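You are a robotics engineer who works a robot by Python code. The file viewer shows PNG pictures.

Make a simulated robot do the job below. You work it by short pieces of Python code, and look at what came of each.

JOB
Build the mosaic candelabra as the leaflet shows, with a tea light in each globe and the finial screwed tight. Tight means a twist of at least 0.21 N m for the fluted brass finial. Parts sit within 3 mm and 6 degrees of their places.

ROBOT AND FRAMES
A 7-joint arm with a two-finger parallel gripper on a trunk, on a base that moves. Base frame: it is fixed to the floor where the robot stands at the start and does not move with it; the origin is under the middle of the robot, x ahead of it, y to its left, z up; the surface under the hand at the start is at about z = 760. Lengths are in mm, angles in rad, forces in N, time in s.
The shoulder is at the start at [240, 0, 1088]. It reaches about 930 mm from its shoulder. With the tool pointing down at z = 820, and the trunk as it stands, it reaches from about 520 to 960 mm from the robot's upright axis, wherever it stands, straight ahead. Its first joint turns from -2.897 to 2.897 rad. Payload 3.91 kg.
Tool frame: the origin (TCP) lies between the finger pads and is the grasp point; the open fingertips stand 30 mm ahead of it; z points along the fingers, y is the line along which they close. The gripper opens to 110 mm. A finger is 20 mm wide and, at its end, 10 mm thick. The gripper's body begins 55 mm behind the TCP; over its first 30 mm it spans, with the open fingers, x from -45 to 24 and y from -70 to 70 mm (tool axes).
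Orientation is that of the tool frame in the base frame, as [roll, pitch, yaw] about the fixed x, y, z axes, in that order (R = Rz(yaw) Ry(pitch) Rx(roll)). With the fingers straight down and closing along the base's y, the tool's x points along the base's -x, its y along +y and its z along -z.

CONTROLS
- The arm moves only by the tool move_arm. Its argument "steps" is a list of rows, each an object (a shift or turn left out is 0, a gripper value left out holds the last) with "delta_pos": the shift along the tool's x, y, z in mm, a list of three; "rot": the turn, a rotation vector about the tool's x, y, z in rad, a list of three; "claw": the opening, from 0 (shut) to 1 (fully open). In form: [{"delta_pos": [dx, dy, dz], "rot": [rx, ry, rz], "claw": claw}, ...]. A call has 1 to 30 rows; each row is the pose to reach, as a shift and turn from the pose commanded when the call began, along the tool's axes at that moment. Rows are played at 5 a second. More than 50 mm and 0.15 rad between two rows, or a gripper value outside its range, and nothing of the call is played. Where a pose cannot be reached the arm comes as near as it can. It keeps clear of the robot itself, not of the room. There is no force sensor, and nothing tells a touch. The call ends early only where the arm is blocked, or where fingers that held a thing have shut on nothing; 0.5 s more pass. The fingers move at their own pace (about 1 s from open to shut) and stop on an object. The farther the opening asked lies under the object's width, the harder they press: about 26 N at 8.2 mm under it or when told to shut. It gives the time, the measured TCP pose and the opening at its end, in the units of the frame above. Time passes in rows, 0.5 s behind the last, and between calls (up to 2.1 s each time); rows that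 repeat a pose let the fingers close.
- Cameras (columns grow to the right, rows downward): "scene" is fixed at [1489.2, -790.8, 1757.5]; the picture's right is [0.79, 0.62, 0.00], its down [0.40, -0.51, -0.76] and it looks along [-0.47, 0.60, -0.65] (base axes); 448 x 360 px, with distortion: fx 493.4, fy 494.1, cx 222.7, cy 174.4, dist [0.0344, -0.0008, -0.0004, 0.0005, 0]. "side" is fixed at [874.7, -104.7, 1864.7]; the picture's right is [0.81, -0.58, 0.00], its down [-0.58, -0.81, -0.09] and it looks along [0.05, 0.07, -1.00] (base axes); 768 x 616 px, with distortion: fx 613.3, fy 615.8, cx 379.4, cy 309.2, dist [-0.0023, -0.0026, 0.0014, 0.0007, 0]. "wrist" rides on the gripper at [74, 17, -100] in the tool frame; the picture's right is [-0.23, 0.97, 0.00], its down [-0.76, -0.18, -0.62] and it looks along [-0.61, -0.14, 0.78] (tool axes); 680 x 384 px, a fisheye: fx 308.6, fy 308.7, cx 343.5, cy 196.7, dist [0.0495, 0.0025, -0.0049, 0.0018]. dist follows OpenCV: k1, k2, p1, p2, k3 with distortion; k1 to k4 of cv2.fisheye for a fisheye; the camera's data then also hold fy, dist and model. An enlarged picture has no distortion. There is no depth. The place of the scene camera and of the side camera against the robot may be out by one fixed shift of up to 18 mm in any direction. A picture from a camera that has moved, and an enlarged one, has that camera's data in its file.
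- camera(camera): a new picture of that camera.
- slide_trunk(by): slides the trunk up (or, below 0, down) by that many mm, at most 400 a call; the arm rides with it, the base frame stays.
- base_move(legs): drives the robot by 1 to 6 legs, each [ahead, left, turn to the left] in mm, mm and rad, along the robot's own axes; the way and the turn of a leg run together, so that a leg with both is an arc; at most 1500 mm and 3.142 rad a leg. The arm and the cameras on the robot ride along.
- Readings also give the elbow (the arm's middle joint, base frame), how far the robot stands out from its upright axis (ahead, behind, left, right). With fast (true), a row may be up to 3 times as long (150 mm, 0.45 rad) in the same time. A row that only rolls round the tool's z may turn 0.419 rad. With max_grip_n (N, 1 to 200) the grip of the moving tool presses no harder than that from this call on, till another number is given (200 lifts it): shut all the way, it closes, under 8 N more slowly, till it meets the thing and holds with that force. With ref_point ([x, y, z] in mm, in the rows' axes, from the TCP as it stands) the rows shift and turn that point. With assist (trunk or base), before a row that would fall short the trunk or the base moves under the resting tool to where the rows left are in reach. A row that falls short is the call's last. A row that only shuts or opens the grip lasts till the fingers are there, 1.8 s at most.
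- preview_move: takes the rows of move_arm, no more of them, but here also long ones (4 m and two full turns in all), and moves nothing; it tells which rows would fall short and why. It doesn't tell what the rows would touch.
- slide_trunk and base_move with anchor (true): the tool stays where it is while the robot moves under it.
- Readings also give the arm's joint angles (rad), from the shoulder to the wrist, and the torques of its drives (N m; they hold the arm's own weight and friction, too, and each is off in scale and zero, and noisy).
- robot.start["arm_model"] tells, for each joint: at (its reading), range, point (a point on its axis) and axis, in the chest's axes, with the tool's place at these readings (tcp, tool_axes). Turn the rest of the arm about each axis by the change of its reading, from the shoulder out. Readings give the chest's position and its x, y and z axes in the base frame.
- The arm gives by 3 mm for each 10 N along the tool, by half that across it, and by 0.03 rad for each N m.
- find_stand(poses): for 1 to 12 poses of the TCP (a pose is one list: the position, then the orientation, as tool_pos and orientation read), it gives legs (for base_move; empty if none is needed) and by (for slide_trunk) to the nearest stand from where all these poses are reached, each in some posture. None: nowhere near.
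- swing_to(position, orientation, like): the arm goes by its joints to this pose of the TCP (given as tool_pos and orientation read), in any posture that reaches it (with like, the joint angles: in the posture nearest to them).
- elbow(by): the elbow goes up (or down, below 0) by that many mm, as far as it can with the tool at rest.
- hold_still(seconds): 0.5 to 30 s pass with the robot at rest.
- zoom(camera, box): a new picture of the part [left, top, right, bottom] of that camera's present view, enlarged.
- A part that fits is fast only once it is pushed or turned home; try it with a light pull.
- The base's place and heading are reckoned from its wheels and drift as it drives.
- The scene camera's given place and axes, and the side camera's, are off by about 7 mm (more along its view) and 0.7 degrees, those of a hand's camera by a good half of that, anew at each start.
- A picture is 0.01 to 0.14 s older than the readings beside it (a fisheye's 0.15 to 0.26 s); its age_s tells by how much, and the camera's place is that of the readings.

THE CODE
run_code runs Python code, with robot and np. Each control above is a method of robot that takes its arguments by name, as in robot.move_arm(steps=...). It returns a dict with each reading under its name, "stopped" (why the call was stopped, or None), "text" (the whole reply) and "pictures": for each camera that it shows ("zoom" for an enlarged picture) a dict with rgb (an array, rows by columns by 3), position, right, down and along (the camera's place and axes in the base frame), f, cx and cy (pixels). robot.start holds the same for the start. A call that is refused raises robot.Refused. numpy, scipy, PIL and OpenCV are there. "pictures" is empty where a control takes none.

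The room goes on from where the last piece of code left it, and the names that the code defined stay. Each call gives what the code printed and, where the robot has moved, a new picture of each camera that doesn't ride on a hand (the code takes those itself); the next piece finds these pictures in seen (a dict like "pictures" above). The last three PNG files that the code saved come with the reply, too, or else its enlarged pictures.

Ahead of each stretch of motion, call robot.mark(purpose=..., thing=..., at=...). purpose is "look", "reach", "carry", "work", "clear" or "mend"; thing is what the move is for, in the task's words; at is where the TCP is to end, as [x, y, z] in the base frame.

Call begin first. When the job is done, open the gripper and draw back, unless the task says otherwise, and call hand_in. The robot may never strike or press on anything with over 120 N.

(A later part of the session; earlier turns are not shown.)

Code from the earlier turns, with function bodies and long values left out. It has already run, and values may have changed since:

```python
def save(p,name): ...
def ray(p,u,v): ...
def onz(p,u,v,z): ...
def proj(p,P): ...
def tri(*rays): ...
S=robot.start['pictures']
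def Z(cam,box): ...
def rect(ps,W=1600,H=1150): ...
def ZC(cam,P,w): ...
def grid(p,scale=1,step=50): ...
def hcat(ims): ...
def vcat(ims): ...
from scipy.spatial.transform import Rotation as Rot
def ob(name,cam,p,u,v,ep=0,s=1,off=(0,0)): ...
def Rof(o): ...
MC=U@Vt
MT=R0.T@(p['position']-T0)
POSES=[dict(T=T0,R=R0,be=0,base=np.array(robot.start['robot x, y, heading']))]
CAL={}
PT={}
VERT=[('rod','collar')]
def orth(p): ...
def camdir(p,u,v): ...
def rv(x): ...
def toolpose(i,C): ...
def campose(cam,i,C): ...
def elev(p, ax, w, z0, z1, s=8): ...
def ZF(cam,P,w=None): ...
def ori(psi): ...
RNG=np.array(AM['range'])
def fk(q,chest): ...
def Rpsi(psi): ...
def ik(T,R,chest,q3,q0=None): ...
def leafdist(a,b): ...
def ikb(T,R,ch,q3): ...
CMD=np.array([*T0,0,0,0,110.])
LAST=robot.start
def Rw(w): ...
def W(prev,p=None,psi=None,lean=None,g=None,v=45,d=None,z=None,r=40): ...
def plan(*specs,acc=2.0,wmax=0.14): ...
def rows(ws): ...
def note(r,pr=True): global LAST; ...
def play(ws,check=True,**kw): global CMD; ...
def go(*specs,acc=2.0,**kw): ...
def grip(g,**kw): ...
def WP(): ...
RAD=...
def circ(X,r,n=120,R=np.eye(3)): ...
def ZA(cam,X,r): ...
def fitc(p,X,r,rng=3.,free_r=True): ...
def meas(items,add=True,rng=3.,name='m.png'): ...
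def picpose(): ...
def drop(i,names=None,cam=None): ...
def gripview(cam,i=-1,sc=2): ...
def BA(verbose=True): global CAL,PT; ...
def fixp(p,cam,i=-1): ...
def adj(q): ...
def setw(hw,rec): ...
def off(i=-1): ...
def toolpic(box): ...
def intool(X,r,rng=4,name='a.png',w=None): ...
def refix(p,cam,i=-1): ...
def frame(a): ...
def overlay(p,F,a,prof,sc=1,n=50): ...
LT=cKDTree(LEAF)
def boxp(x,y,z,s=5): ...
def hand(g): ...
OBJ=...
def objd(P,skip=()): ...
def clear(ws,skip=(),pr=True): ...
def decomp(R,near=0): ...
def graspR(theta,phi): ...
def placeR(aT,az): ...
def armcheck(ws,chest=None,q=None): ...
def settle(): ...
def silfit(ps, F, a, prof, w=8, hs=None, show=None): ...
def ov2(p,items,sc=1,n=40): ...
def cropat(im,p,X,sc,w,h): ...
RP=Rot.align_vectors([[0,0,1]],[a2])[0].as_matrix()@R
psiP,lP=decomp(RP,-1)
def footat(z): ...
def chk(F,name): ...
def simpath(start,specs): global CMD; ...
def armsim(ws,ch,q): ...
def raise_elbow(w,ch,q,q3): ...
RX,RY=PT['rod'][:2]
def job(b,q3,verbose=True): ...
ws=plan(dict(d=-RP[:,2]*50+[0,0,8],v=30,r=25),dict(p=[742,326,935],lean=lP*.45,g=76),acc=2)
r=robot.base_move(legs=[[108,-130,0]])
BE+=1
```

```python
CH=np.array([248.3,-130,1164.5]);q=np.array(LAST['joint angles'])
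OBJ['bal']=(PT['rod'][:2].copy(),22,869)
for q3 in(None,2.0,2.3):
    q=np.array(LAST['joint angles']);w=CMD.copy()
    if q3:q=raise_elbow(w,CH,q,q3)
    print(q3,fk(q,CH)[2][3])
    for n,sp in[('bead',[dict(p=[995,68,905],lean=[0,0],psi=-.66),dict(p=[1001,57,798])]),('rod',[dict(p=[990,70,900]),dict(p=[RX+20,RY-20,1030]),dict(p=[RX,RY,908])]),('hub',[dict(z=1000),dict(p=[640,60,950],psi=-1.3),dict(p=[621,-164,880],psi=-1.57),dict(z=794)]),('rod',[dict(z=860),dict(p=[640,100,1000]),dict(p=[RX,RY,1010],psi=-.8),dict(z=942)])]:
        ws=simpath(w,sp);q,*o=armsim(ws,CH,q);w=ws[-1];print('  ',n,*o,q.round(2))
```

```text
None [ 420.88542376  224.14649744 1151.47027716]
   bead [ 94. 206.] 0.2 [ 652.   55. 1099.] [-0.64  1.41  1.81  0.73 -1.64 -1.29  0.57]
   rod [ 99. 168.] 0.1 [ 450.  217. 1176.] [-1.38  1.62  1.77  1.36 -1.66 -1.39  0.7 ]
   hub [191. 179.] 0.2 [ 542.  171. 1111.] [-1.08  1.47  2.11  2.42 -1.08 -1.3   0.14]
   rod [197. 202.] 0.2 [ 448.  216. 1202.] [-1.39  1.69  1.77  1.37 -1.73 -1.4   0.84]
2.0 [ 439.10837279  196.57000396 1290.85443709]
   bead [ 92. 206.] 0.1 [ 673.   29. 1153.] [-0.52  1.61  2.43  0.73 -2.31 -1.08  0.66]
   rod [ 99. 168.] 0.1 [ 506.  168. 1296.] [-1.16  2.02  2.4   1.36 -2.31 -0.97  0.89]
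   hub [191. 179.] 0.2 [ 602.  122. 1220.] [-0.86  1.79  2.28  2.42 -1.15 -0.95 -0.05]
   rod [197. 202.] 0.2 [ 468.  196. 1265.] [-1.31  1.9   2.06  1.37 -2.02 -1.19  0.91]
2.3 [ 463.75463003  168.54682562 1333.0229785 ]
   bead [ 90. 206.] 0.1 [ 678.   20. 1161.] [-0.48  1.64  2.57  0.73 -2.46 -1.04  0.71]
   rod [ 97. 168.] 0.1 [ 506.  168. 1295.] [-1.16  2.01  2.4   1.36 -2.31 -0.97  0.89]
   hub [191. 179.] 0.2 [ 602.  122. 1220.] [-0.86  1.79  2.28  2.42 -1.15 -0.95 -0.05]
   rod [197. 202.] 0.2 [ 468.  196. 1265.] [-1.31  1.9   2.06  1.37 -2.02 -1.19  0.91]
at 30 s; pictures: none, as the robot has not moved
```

```python
robot.mark(purpose='reach',thing='blue bead',at=[1001,57,798])
ws=plan(dict(p=[995,62,905],lean=[0,0],psi=-.66,g=72),dict(p=[1000.5,54.5,846],v=30),acc=2.5);clear(ws)
play(ws);settle()
meas([('wrist',n) for n in('bead','t2')],rng=8,name='m2.png')
pg,im=gripview('scene',sc=2.5);hcat([im,grid(WP())]).save('v8.png')
```

```text
leaf [177, 164, 144, 117, 104, 101, 102, 112, 119, 121] table 57.1 obj (22, 'bead')
# 16 t 32.7 stop None pos [1001.0, 55.2, 845.9] err [ 0.5  0.7 -0.1] [-0.0024 -0.0057  0.0014] grip 70.9 
  q [-0.686, 1.485, 1.787, 0.826, -1.658, -1.349, 0.518] tq [0.72, 23.52, -6.05, -0.2, 0.14, 0.22, 0.05] elbow [647.2, 69.4, 1127.7] chest [248.8, -130.7, 1164.5]
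# 16 t 33.2 stop None pos [1001.0, 54.9, 846.0] err [0.5 0.4 0. ] [-0.0024 -0.0057  0.0014] grip 70.9 
  q [-0.686, 1.485, 1.787, 0.827, -1.658, -1.349, 0.517] tq [1.05, 23.79, -6.1, -0.27, 0.03, 0.12, 0.13] elbow [647.2, 69.4, 1127.7] chest [248.8, -130.7, 1164.5]
-10 -35.45 391.1 601.8
10 -35.45 358.2 528.6
-10 35.45 757.5 532.7
10 35.45 721.0 460.9
at 33 s; pictures: scene, side, m2.png, v8.png
```

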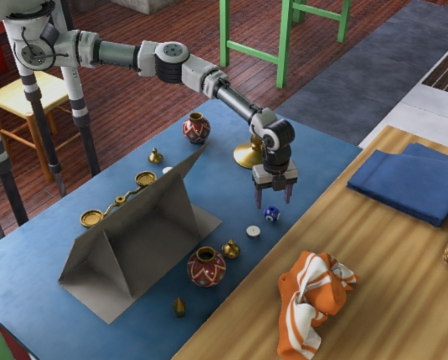

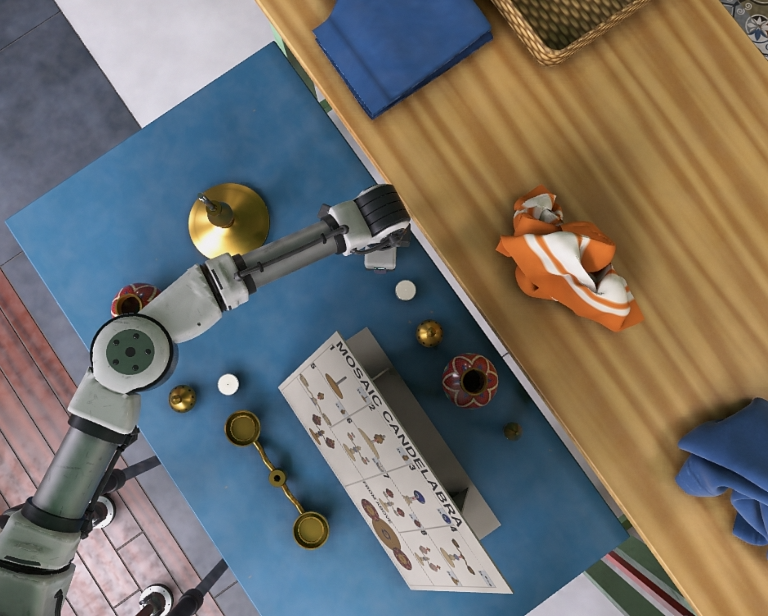

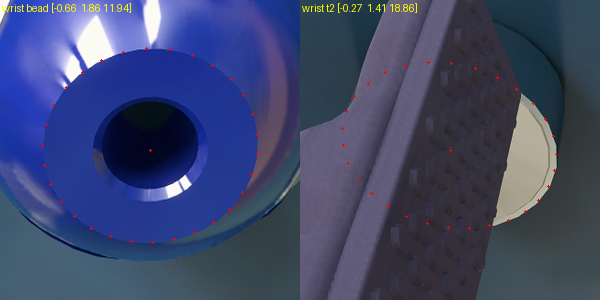

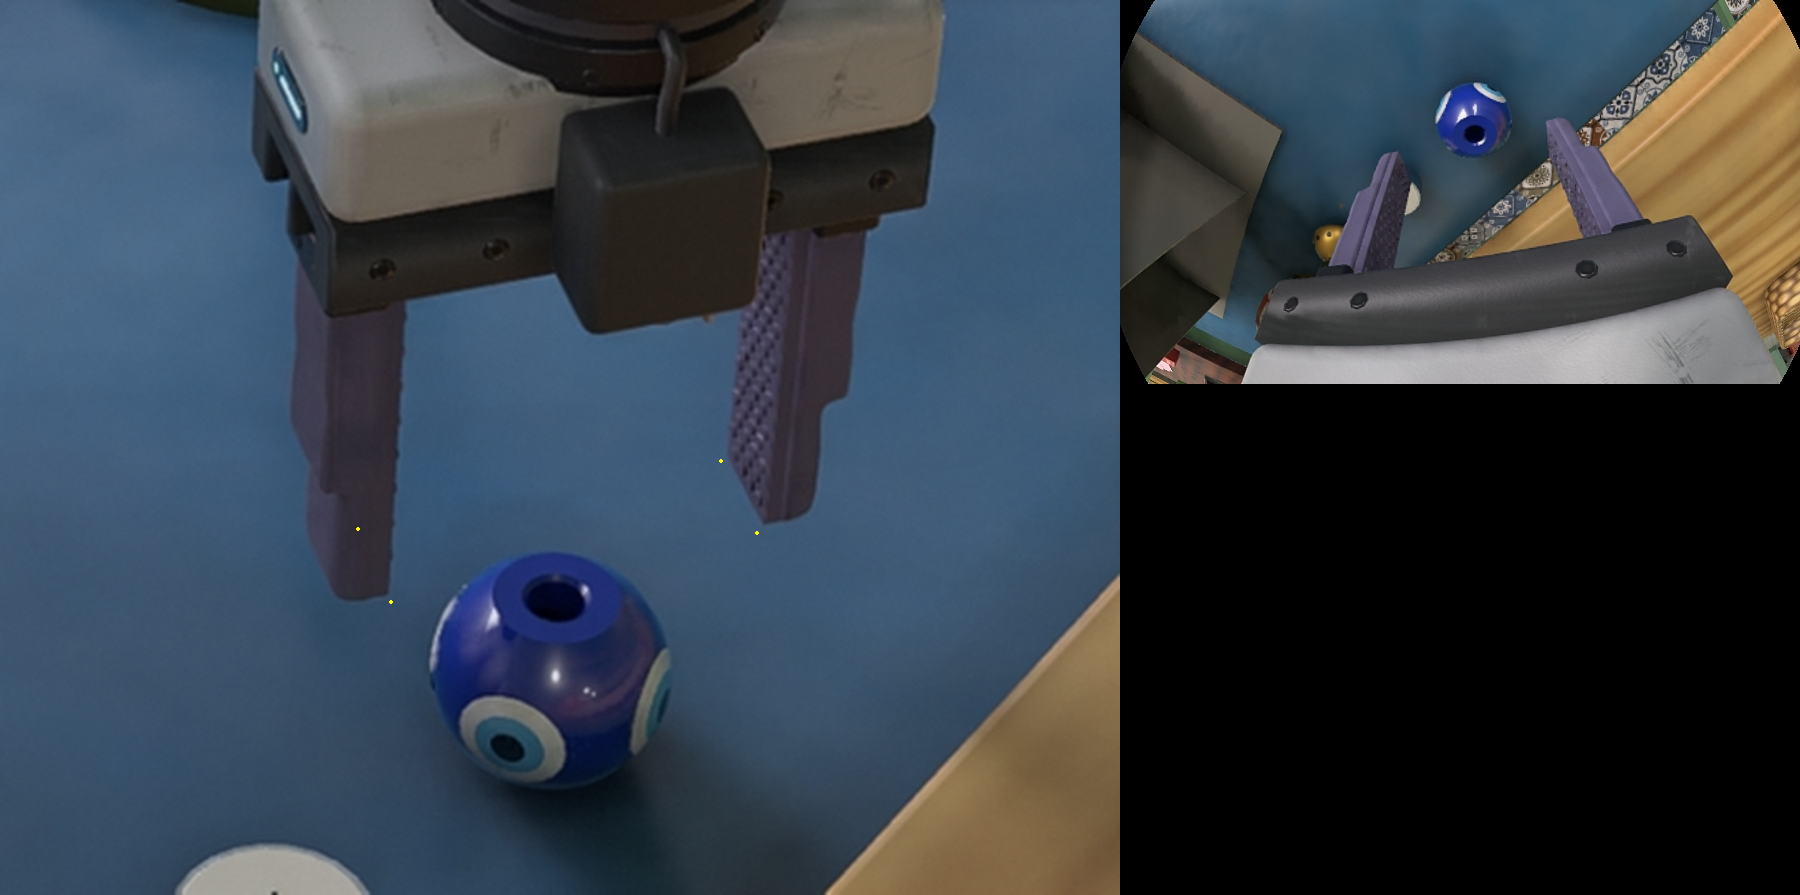

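```python
for q,u,v in [((-10,-36.2,30),388,594),((-10,36.2,30),764,525),((10,36.2,30),728,455)]:ob(q,'scene',pg,u,v,len(POSES)-1,2.5)
PSIG=np.array([.8,.8,.8,.002,.002,.002]);BA();print(off())
def aim(X,tp=(0,0,0),psi=None,lean=None):
    # command that puts tool point tp on world point X, given the present offset between true and commanded pose
    T,R=toolpose(len(POSES)-1,CAL);Rc=Rw(CMD);E=R@Rc.T
    w=CMD.copy()
    if psi is not None:w[3]=psi
    if lean is not None:w[4:6]=lean
    return np.array(X,float)-E@Rw(w)@np.array(tp,float)-(T-CMD[:3])
L0=np.array([.002,.004])
tg=aim(PT['bead'],(0,0,1),lean=L0);print(tg,CMD)
assert np.linalg.norm(tg[:2]-CMD[:2])<6
go(dict(p=tg+[0,0,25],lean=L0,v=20,r=10),dict(p=tg,v=15,g=62));settle()
intool([0,0,1],12,name='v9.png')
```

```text
cost 21.492348098645905
c1 side 0 [-0.62  0.2  -0.23]
c1 wrist 0 [0.33 0.68 0.37]
(-10.0, 55.8, 30) scene 0 [ 0.52 -0.11 -0.01]
scene [13.6 -6.5  9.7] [-0.0023  0.0075 -0.0016]
side [ 4.3 -9.7  8.8] [ 0.0073 -0.001   0.0065]
wrist [ 4.3 -6.9 -2.1] [-0.0006  0.0003  0.0001]
('k', 'scene') [-0.0007 -0.0001  0.    ] []
('k', 'side') [ 0.     -0.0002 -0.0001] []
('k', 'wrist') [ 0.0005 -0.      0.0001] []
('p', 16) [-0.   0.   0.1] [-0.0004  0.0001 -0.0002]
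('b', 1) [-0.5227  1.593   0.0003] []
{'rod': [802.4, 265.3, 945.1], 'collar': [802.4, 265.3, 798.9], 'bal': [852.2, 31.4, 828.9], 'bead': [1001.1, 56.9, 797.1], 't2': [995.4, -25.1, 775.0], 'g2': [991.4, -219.5, 858.9], 'c2': [986.1, -113.1, 810.1], 'fin': [1003.5, -334.6, 825.2], 'g1': [592.8, 211.5, 858.9], 'c1': [557.2, 46.9, 810.1], 'hub': [621.4, -164.7, 783.3], 'cupL': [621.4, -59.5, 791.1], 'cupR': [621.4, -269.9, 791.1], 't1': [639.6, 19.8, 775.1]}
[-0.05533016  2.38391842  0.05096526]
[1001.19226903   54.54159712  798.04444691] [1000.5    54.5   846.     -0.66    0.      0.     72.  ]
5 rows
# 17 t 34.4 stop None pos [1001.3, 55.4, 797.2] err [ 0.1  0.9 -0.8] [ 0.0009 -0.0012  0.0014] grip 61.8 
  q [-0.634, 1.401, 1.785, 0.712, -1.62, -1.307, 0.565] tq [0.62, 24.15, -5.04, -0.12, 0.14, 0.18, 0.07] elbow [654.2, 52.8, 1095.8] chest [248.7, -130.7, 1164.5]
# 17 t 34.9 stop None pos [1001.3, 55.7, 797.6] err [ 0.1  1.2 -0.4] [ 0.0031 -0.0016  0.0034] grip 61.8 
  q [-0.634, 1.403, 1.785, 0.714, -1.62, -1.306, 0.565] tq [1.04, 24.21, -5.15, -0.15, 0.03, 0.12, 0.13] elbow [654.2, 52.8, 1095.8] chest [248.7, -130.7, 1164.5]
r 12.07 by size [ 0.13 -0.7   0.08] at z [-0.56 -0.82  1.  ] at x=0 [ 0.   -0.72  0.25]
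at 35 s; pictures: scene, side, v9.png
```

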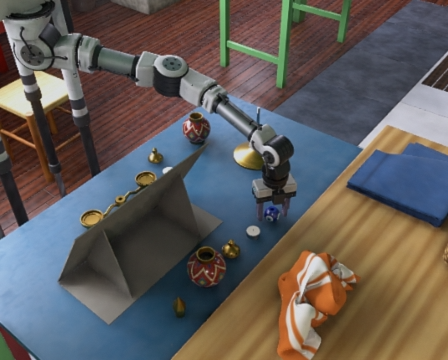

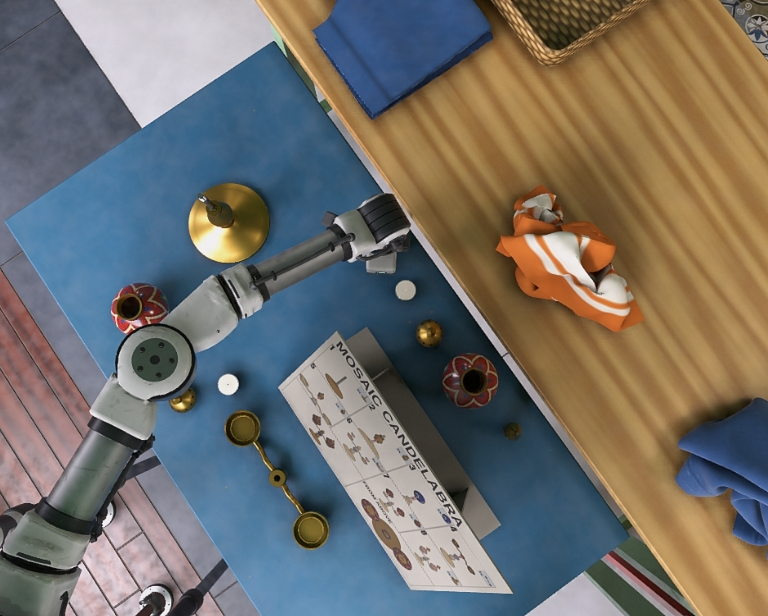

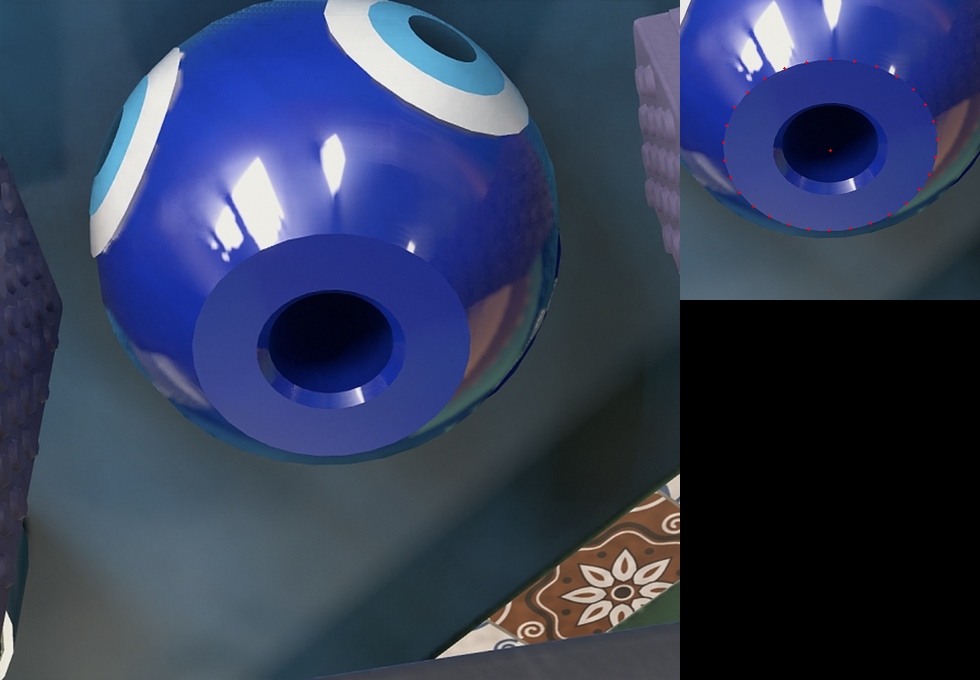

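```python
grip(0)
assert 40<LAST['grip_width']<46
robot.mark(purpose='carry',thing='blue bead',at=[802.4,265.3,907])
ws=plan(dict(d=[-8,10,90],r=60),dict(p=[RX+25,RY-28,1022],psi=-.45,r=40),dict(p=[RX,RY-2.5,1001],v=25),acc=2.5);clear(ws,skip=('bead',))
play(ws);settle();OBJ.pop('bead')
intool([0,0,0.3],12,name='v10.png')
PT['baltop']=PT['collar']+[0,0,70];RAD['baltop']=13;VERT.append(('baltop','collar'))
meas([('wrist','baltop'),('scene','baltop'),('scene','rod')],rng=3,name='m3.png')
T,R=toolpose(len(POSES)-1,CAL)
pg,im=gripview('scene',sc=2.5);hcat([im,grid(WP())]).save('v11.png')
```

```text
# 18 t 36.1 stop None pos [1001.3, 55.6, 797.7] err [ 0.1  1.1 -0.3] [ 0.0031 -0.0016  0.0034] grip 43.8 
  q [-0.634, 1.403, 1.785, 0.714, -1.618, -1.306, 0.564] tq [0.85, 23.74, -5.11, -0.39, 0.02, 0.13, 0.12] elbow [653.0, 53.6, 1095.9] chest [248.8, -130.7, 1164.5]
leaf [126, 126, 110, 104, 110, 123, 144, 172, 203, 228, 239, 243] table 17.8 obj (26, 'rod')
# 19 t 38.9 stop None pos [802.3, 263.2, 1000.1] err [-0.1  0.5 -0.9] [ 0.0004 -0.0074 -0.0006] grip 43.8 
  q [-1.396, 1.74, 1.672, 1.372, -1.756, -1.504, 0.49] tq [0.99, 21.1, -8.74, -0.9, 0.09, 0.07, 0.1] elbow [444.9, 215.2, 1219.0] chest [247.1, -130.2, 1163.4]
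# 19 t 39.4 stop None pos [802.5, 263.1, 1000.4] err [ 0.1  0.4 -0.6] [ 0.0004 -0.0074 -0.0016] grip 43.8 
  q [-1.396, 1.742, 1.672, 1.372, -1.756, -1.504, 0.49] tq [1.18, 20.78, -8.41, -1.28, 0.05, 0.14, 0.1] elbow [444.9, 215.2, 1219.0] chest [247.0, -130.2, 1163.4]
r 12.02 by size [0.21 0.12 0.21] at z [0.14 0.11 0.3 ] at x=0 [0.   0.09 0.49]
-10 -21.9 478.7 580.0
10 -21.9 430.6 531.9
-10 21.9 669.7 526.0
10 21.9 620.3 479.0
at 39 s; pictures: scene, side, v10.png, m3.png, v11.png
```

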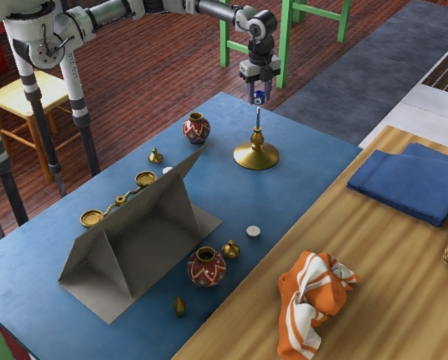

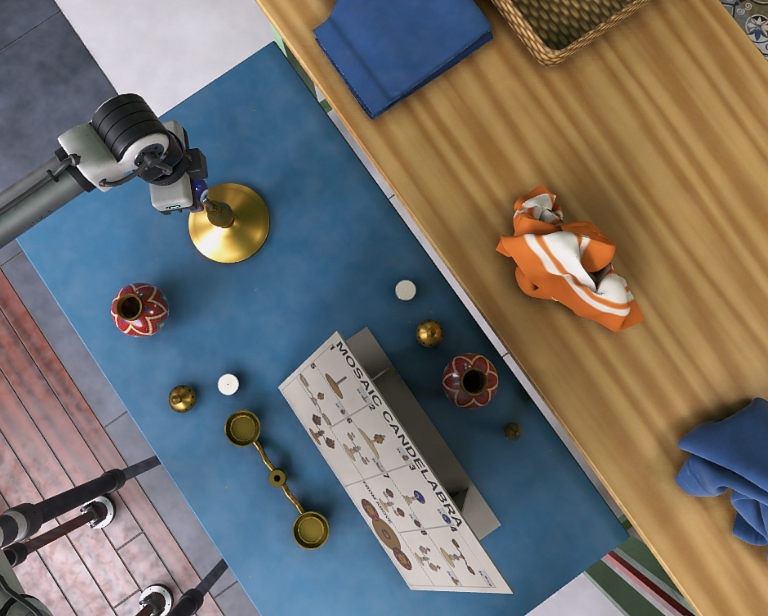

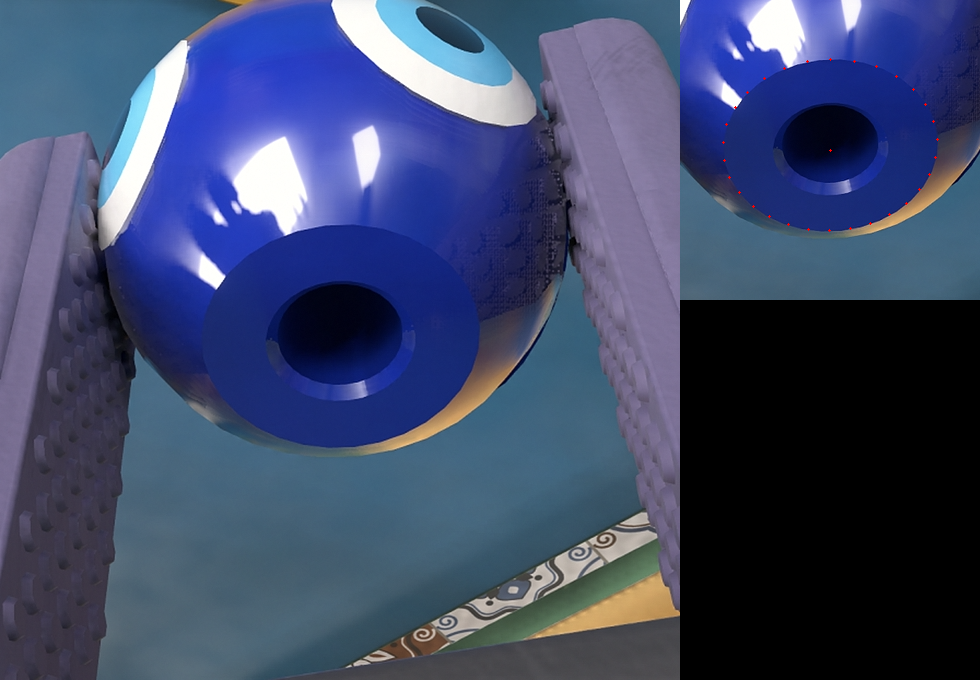

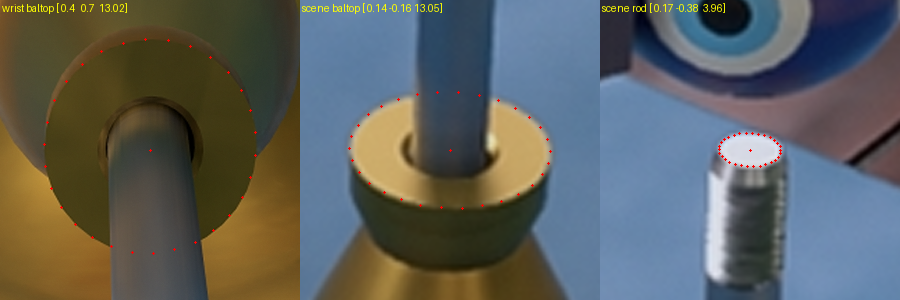

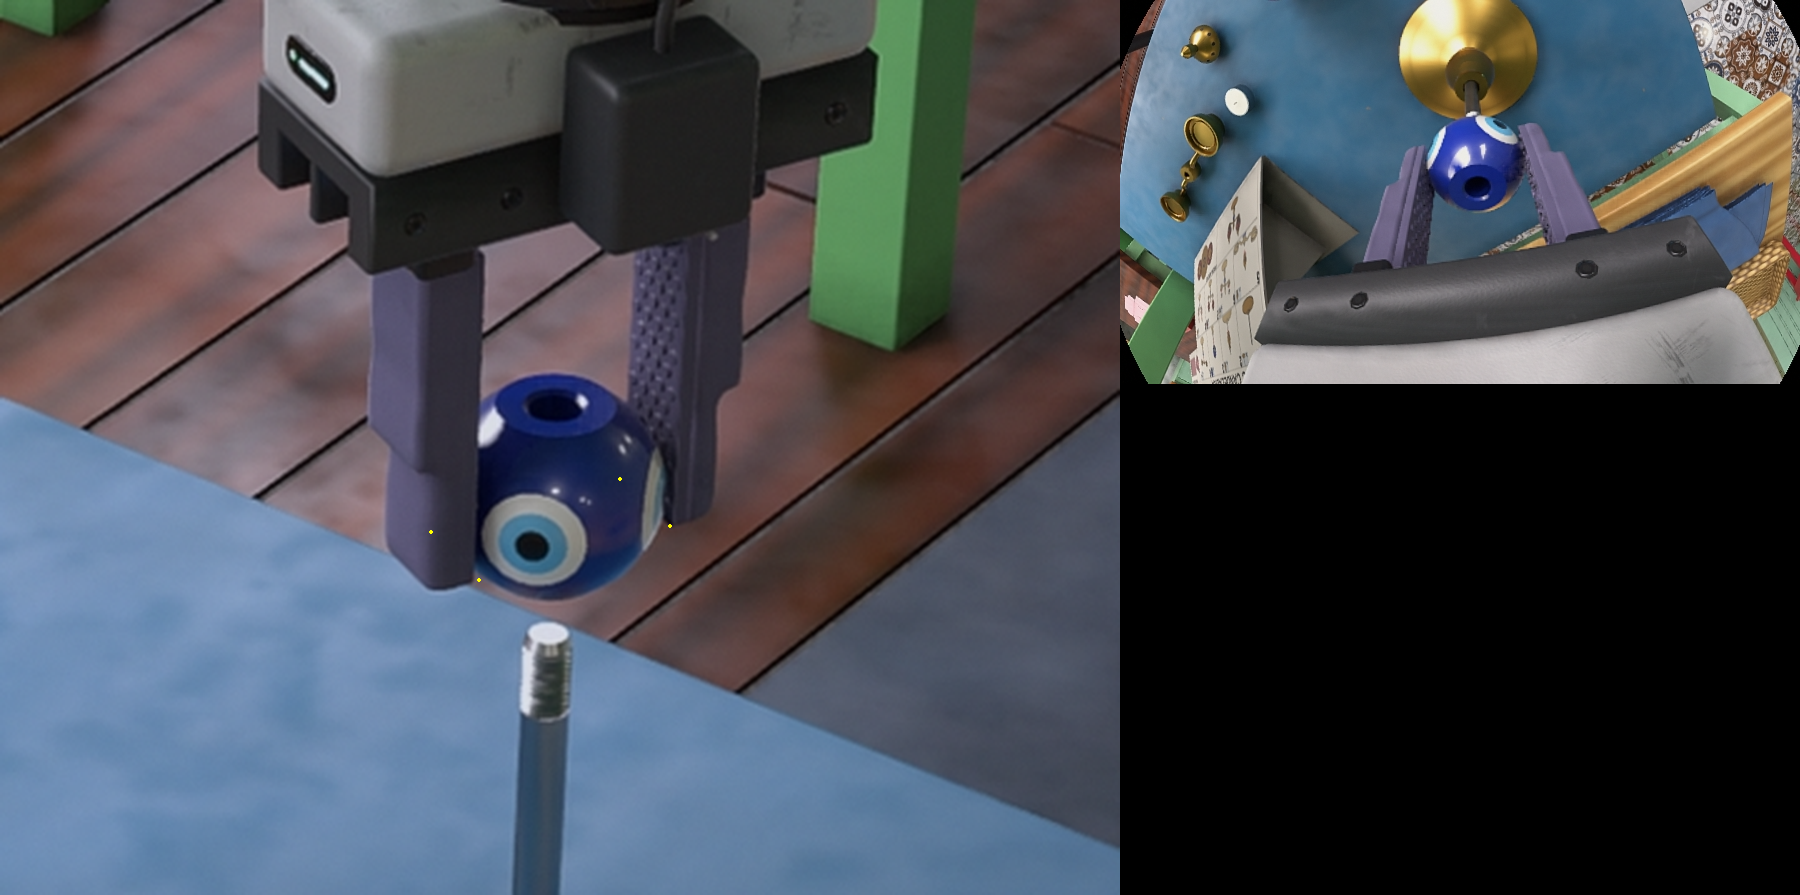

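```python
meas([('wrist',n) for n in('t1','cupL','hub','cupR')],rng=3,name='m4.png')
ob((.15,.1,.3),'scene',pg,555,405,len(POSES)-1,2.5)
BA();print(off())
def level():
    T,R=toolpose(len(POSES)-1,CAL);return CMD[4:6]-decomp(R,CMD[3])[1]
l=level();tg=aim(PT['rod'],(.15,.1,38.3),lean=l);print(l,tg,CMD)
assert np.linalg.norm(tg[:2]-CMD[:2])<3
go(dict(p=tg+[0,0,6],lean=l,v=8,r=2),dict(p=tg-[0,0,10],v=7,r=2),dict(p=tg-[0,0,66],v=18,r=2),dict(p=tg-[0,0,76.5],v=7));settle()
intool([0,0,0.3],12,name='v12.png')
p=ZF('scene',[RX,RY,880]);ov2(p,[(PT['collar'],[0,0,1],[(0,17),(70,13),(108,12),(146,4)])],2.5).save('v13.png')
```

```text
cost 22.874787791962955
c1 side 0 [-0.6   0.21 -0.23]
c1 wrist 0 [0.33 0.68 0.37]
(-10.0, 55.8, 30) scene 0 [ 0.54 -0.09 -0.01]
scene [13.5 -7.   9.9] [-0.002   0.0073 -0.0018]
side [ 4.2 -9.7  9.2] [ 0.0073 -0.0011  0.0064]
wrist [ 4.4 -6.9 -2.1] [-0.0007  0.0003  0.0001]
('k', 'scene') [-0.0006 -0.0001  0.    ] []
('k', 'side') [ 0.0001 -0.0002 -0.0002] []
('k', 'wrist') [ 0.0004 -0.      0.0001] []
('p', 16) [0.1 0.  0.2] [-0.0005  0.0001 -0.0003]
('p', 19) [-0.1  0.  -0.7] [0.     0.0002 0.0001]
('b', 1) [-0.5204  1.0383  0.0009] []
{'rod': [802.5, 265.2, 945.5], 'collar': [802.5, 265.3, 799.2], 'bal': [852.2, 31.4, 829.1], 'bead': [1001.2, 56.9, 797.3], 't2': [995.5, -25.1, 775.2], 'g2': [991.5, -219.6, 859.1], 'c2': [986.1, -113.1, 810.2], 'fin': [1003.5, -334.7, 825.4], 'g1': [592.8, 211.6, 859.1], 'c1': [557.2, 46.9, 810.2], 'hub': [621.4, -164.7, 783.4], 'cupL': [621.5, -59.5, 791.2], 'cupR': [621.4, -269.9, 791.2], 't1': [639.7, 19.8, 775.2], 'baltop': [802.5, 265.3, 869.4]}
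[-0.78402535  2.16206492 -1.27879475]
[-0.00036752  0.00713329] [803.37379072 262.92523427 985.11001962] [ 802.44891028  262.72684953 1001.           -0.45          0.002         0.004         0.        ]
11 rows
# 20 t 41.9 stop None pos [804.4, 263.4, 908.0] err [ 1.   0.5 -0.6] [-0.0047 -0.0047 -0.0026] grip 43.8 
  q [-1.374, 1.625, 1.775, 1.353, -1.672, -1.388, 0.487] tq [1.61, 19.97, -7.9, -0.82, 0.12, 0.3, 0.12] elbow [451.3, 218.9, 1177.0] chest [246.9, -130.2, 1163.8]
# 20 t 42.4 stop None pos [804.4, 263.4, 908.0] err [ 1.   0.5 -0.6] [-0.0042 -0.0038 -0.0026] grip 43.8 
  q [-1.374, 1.625, 1.775, 1.353, -1.672, -1.388, 0.487] tq [1.13, 20.11, -7.9, -0.65, 0.1, 0.21, 0.12] elbow [451.3, 218.9, 1177.0] chest [246.9, -130.3, 1163.8]
r 12.02 by size [0.25 0.13 0.19] at z [0.16 0.12 0.3 ] at x=0 [0.   0.09 0.52]
at 42 s; pictures: scene, side, m4.png, v12.png, v13.png
```

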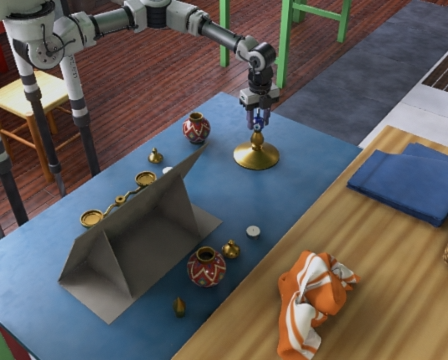

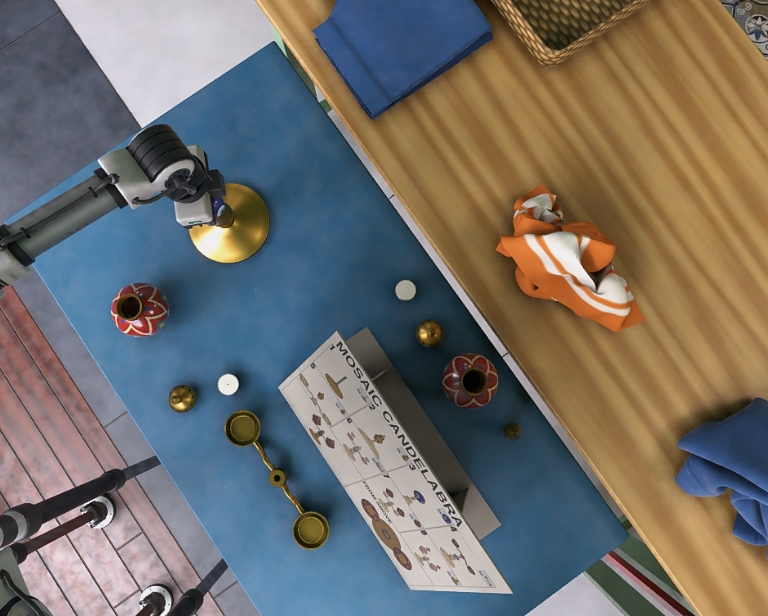

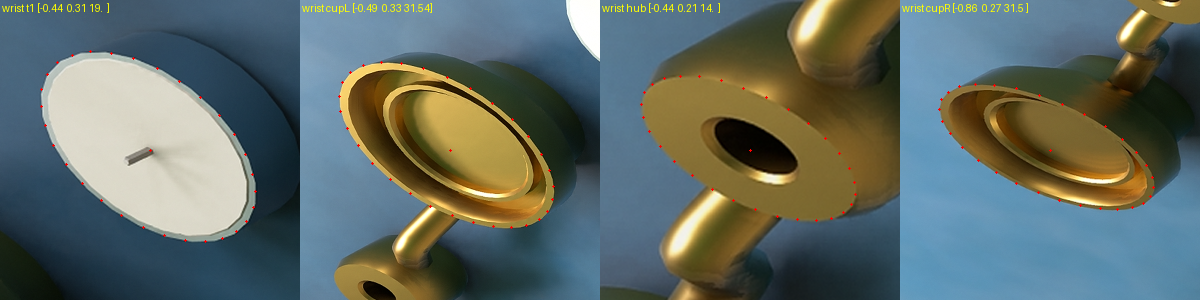

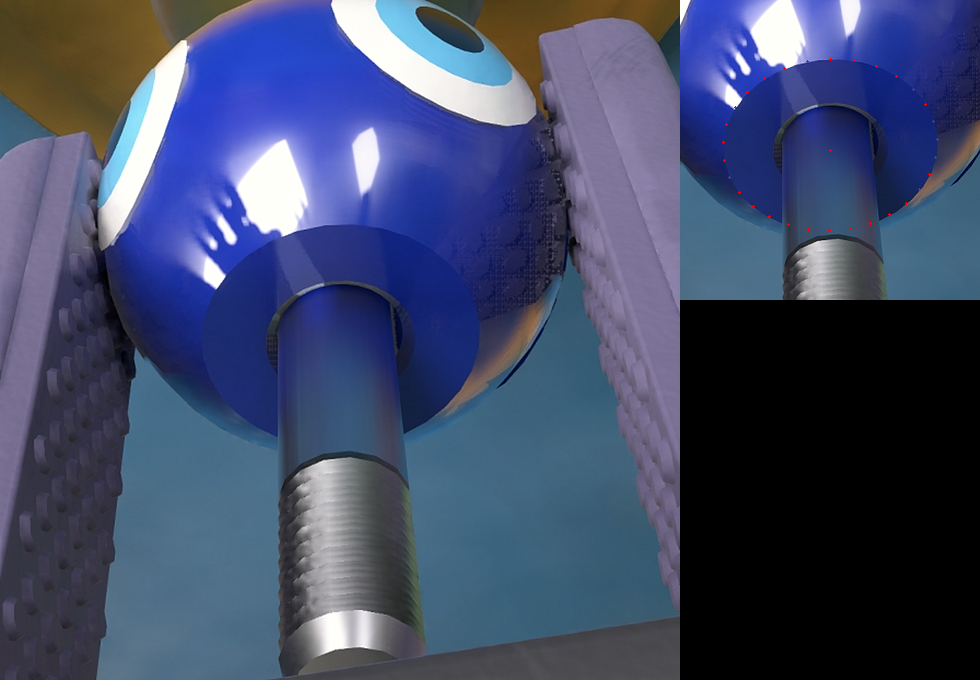

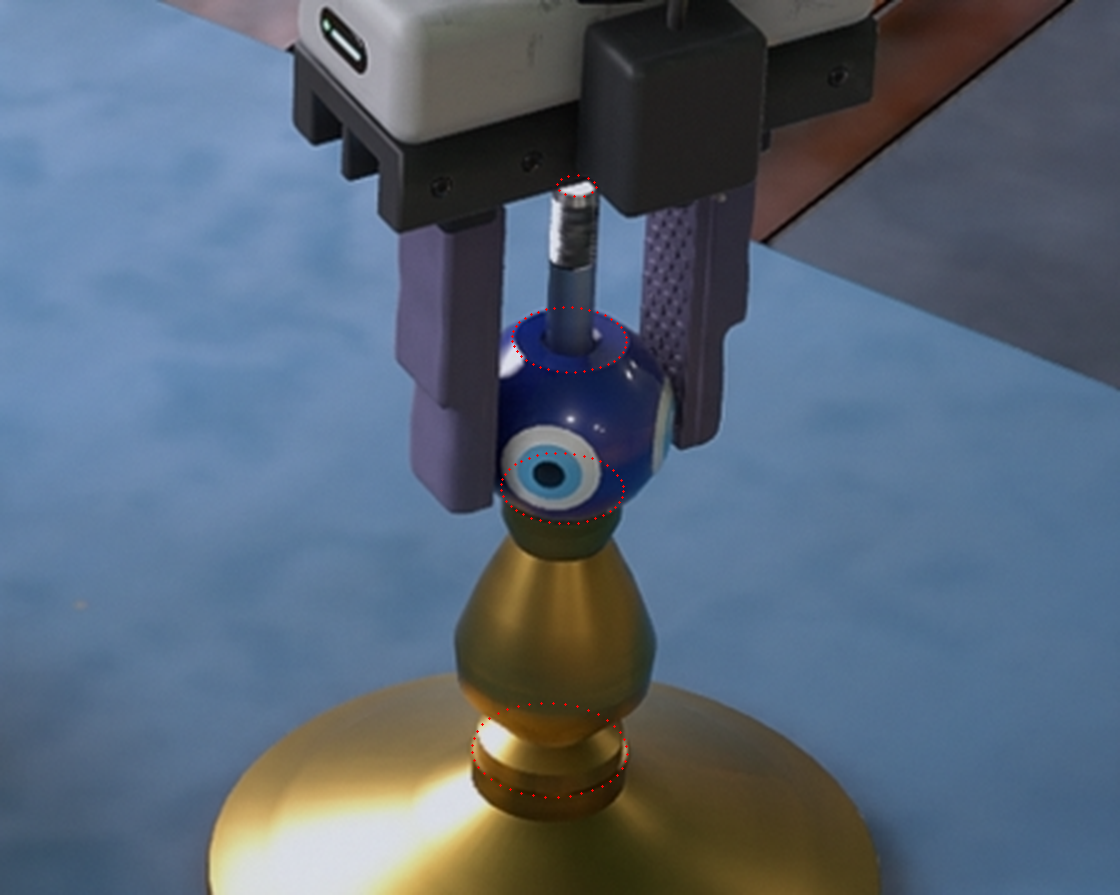

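```python
OBJ['bal']=(PT['rod'][:2].copy(),22,907)
robot.mark(purpose='clear',thing='blue bead',at=[803,263,990])
grip(62)
L0=np.array([.003,.007])
ws=plan(dict(z=1005,r=22),dict(p=[622,-150,885],psi=-np.pi/2,lean=L0,r=30),dict(p=[621.5,-166.5,836],v=25),acc=2.5);clear(ws,skip=());armcheck(ws)
robot.mark(purpose='reach',thing='two-cup arm',at=[621.4,-164.7,793])
play(ws);settle()
meas([('wrist',n) for n in('hub','cupR')],rng=5,name='m5.png');BA(0);print(off(),PT['hub'])
pg,im=gripview('scene',sc=2.5);hcat([im,grid(WP())]).save('v14.png')
```

```text
# 21 t 43.1 stop None pos [803.6, 263.9, 906.0] err [ 0.2  1.  -2.6] [-0.0042 -0.0038 -0.0026] grip 61.7 
  q [-1.374, 1.625, 1.777, 1.353, -1.67, -1.386, 0.487] tq [1.13, 20.25, -8.17, -0.85, 0.02, 0.1, 0.14] elbow [452.7, 217.4, 1176.9] chest [247.0, -130.2, 1163.7]
leaf [234, 236, 240, 219, 192, 165, 138, 115, 94, 65, 58, 67, 76, 78, 68, 62, 59] table 46.8 obj (7, 'bal')
forearm axis to leaf [320, 329, 347, 329, 295, 266, 240, 220, 208, 204, 210, 219, 227, 229, 220, 213, 211] obj (177, 'rod') q [-1.08  1.54  2.    2.47 -1.21 -1.34  0.14] elbow [ 544.  172. 1138.]
# 22 t 46.9 stop None pos [622.8, -165.0, 833.9] err [ 1.3  1.5 -2.1] [-0.002  -0.0064  0.0022] grip 61.7 
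  q [-1.082, 1.543, 2.018, 2.466, -1.199, -1.321, 0.131] tq [0.98, 12.27, -5.91, 2.97, 0.09, 0.06, 0.09] elbow [542.6, 171.9, 1139.8] chest [248.9, -129.8, 1164.7]
# 22 t 47.4 stop None pos [622.7, -165.0, 834.1] err [ 1.2  1.5 -1.9] [-0.002  -0.0064  0.0022] grip 61.7 
  q [-1.084, 1.543, 2.016, 2.466, -1.199, -1.321, 0.131] tq [1.04, 12.72, -5.96, 2.63, 0.02, 0.11, 0.13] elbow [542.6, 171.9, 1139.8] chest [248.8, -129.8, 1164.7]
[ 0.41137536  2.61502693 -1.71383378] [ 621.58054857 -164.51658963  783.38452309]
-10 -30.85 425.9 490.3
10 -30.85 502.8 435.1
-10 30.85 648.1 624.2
10 30.85 724.8 566.7
at 47 s; pictures: scene, side, m5.png, v14.png
```

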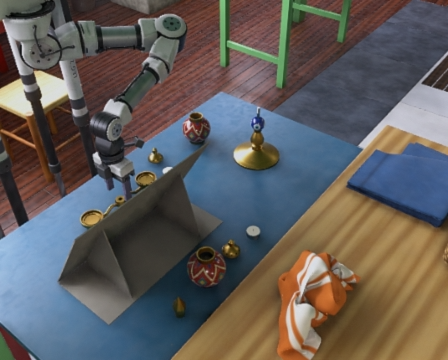

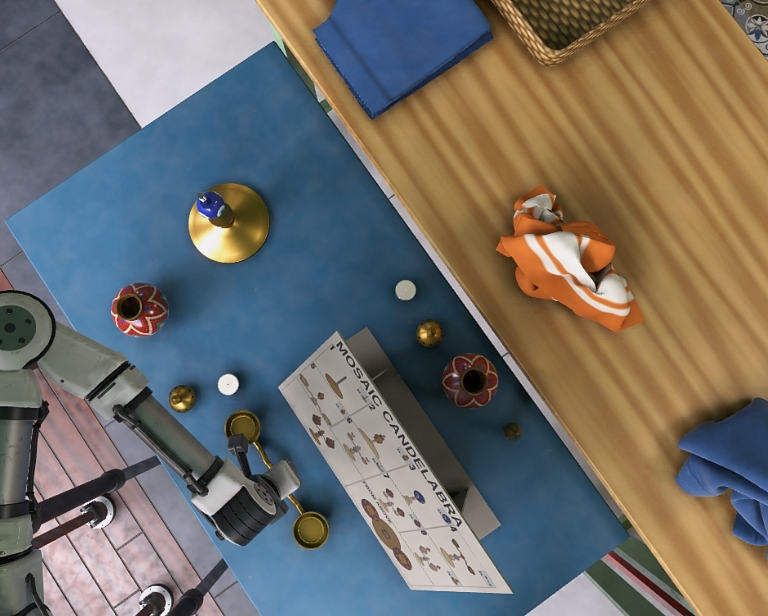

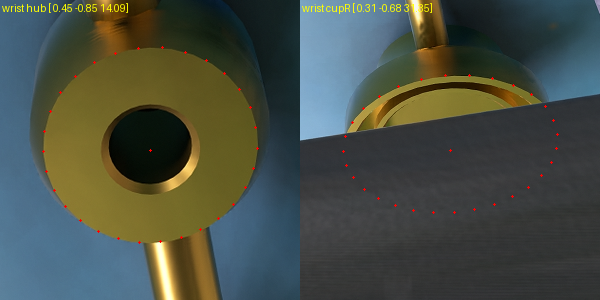

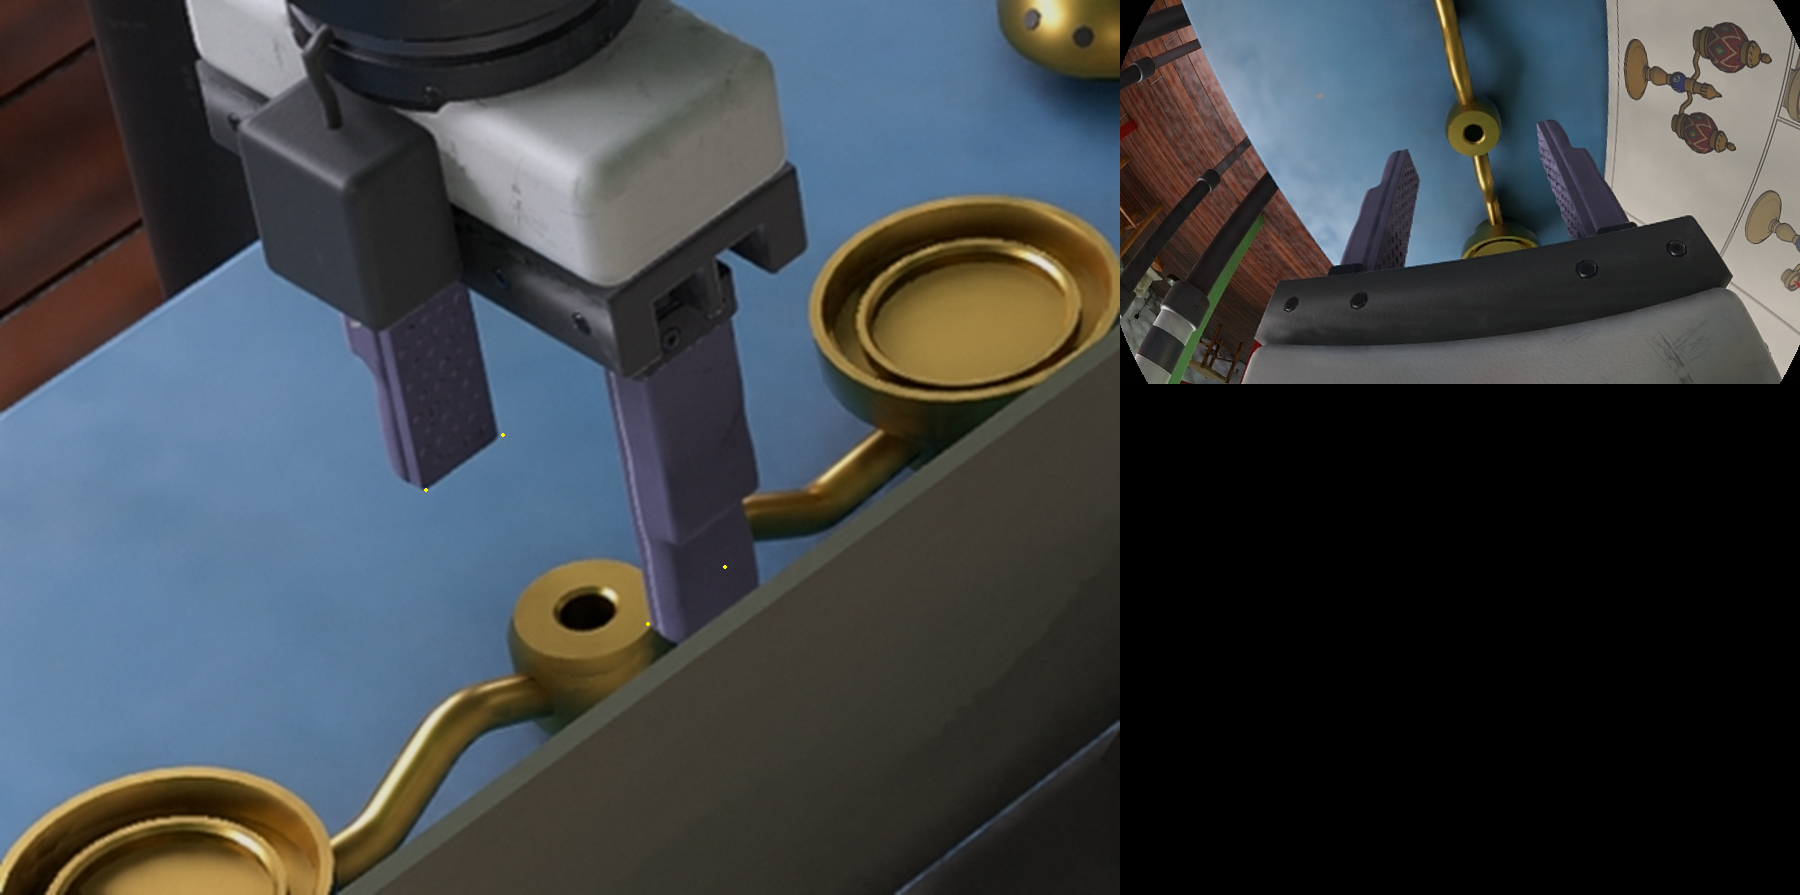

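```python
drop(len(POSES)-1,('cupR',))
def intool(X,r,rng=4,name='a.png',w=None):
    q=dict(S['wrist']);x=CAL['wrist'];R=rv(x[3:])@MC;q.update(position=MT+x[:3],right=R[:,0],down=R[:,1],along=R[:,2])
    u,v=proj(q,X)[0];w=w or max(np.ptp(proj(q,circ(X,r+10)),axis=0).max()*1.3,100)
    p=toolpic([u-w/2,max(v-w/2,0),u+w/2,max(v-w/2,0)+w]);c,x,t=fitc(p,X,r,rng)
    Y=np.array(X)+x[0]*p['right']+x[1]*p['down'];o=p['position']
    print('r',x[2].round(2),'by size',(o+(Y-o)*r/x[2]).round(2),'at z',onz(p,*c,X[2]).round(2),'at x=0',(o+(Y-o)*(0-o[0])/(Y-o)[0]).round(2))
    hcat([grid(p,.7),t]).save(name);return onz(p,*c,X[2])
tg=aim(PT['hub'],(0,0,9.5));print(tg,CMD)
go(dict(p=tg+[0,0,20],v=20,r=10),dict(p=tg,v=12,g=52));settle()
X=intool([0,0,9.5],14,name='v15.png')
```

```text
[ 621.17577164 -167.14016454  794.59835073] [ 621.5        -166.5         836.           -1.57079633    0.003         0.007        62.        ]
5 rows
# 23 t 48.7 stop None pos [624.5, -164.8, 790.8] err [ 3.3  2.3 -3.8] [-0.003  -0.0064  0.0022] grip 53.7 
  q [-1.063, 1.478, 2.119, 2.402, -1.091, -1.286, 0.133] tq [1.23, 12.28, -5.87, 3.26, 0.06, 0.09, 0.07] elbow [545.9, 168.3, 1114.7] chest [248.8, -129.8, 1164.7]
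# 23 t 49.2 stop None pos [624.5, -164.8, 791.0] err [ 3.3  2.3 -3.6] [-0.003  -0.0064  0.0022] grip 53.7 
  q [-1.063, 1.478, 2.119, 2.403, -1.091, -1.286, 0.133] tq [0.9, 12.57, -5.82, 3.41, 0.0, 0.12, 0.1] elbow [544.9, 167.9, 1114.2] chest [248.9, -129.8, 1164.7]
r 14.08 by size [ 0.61 -1.58  8.73] at z [ 0.08 -1.67  9.5 ] at x=0 [ 0.   -1.69  9.62]
at 49 s; pictures: scene, side, v15.png
```

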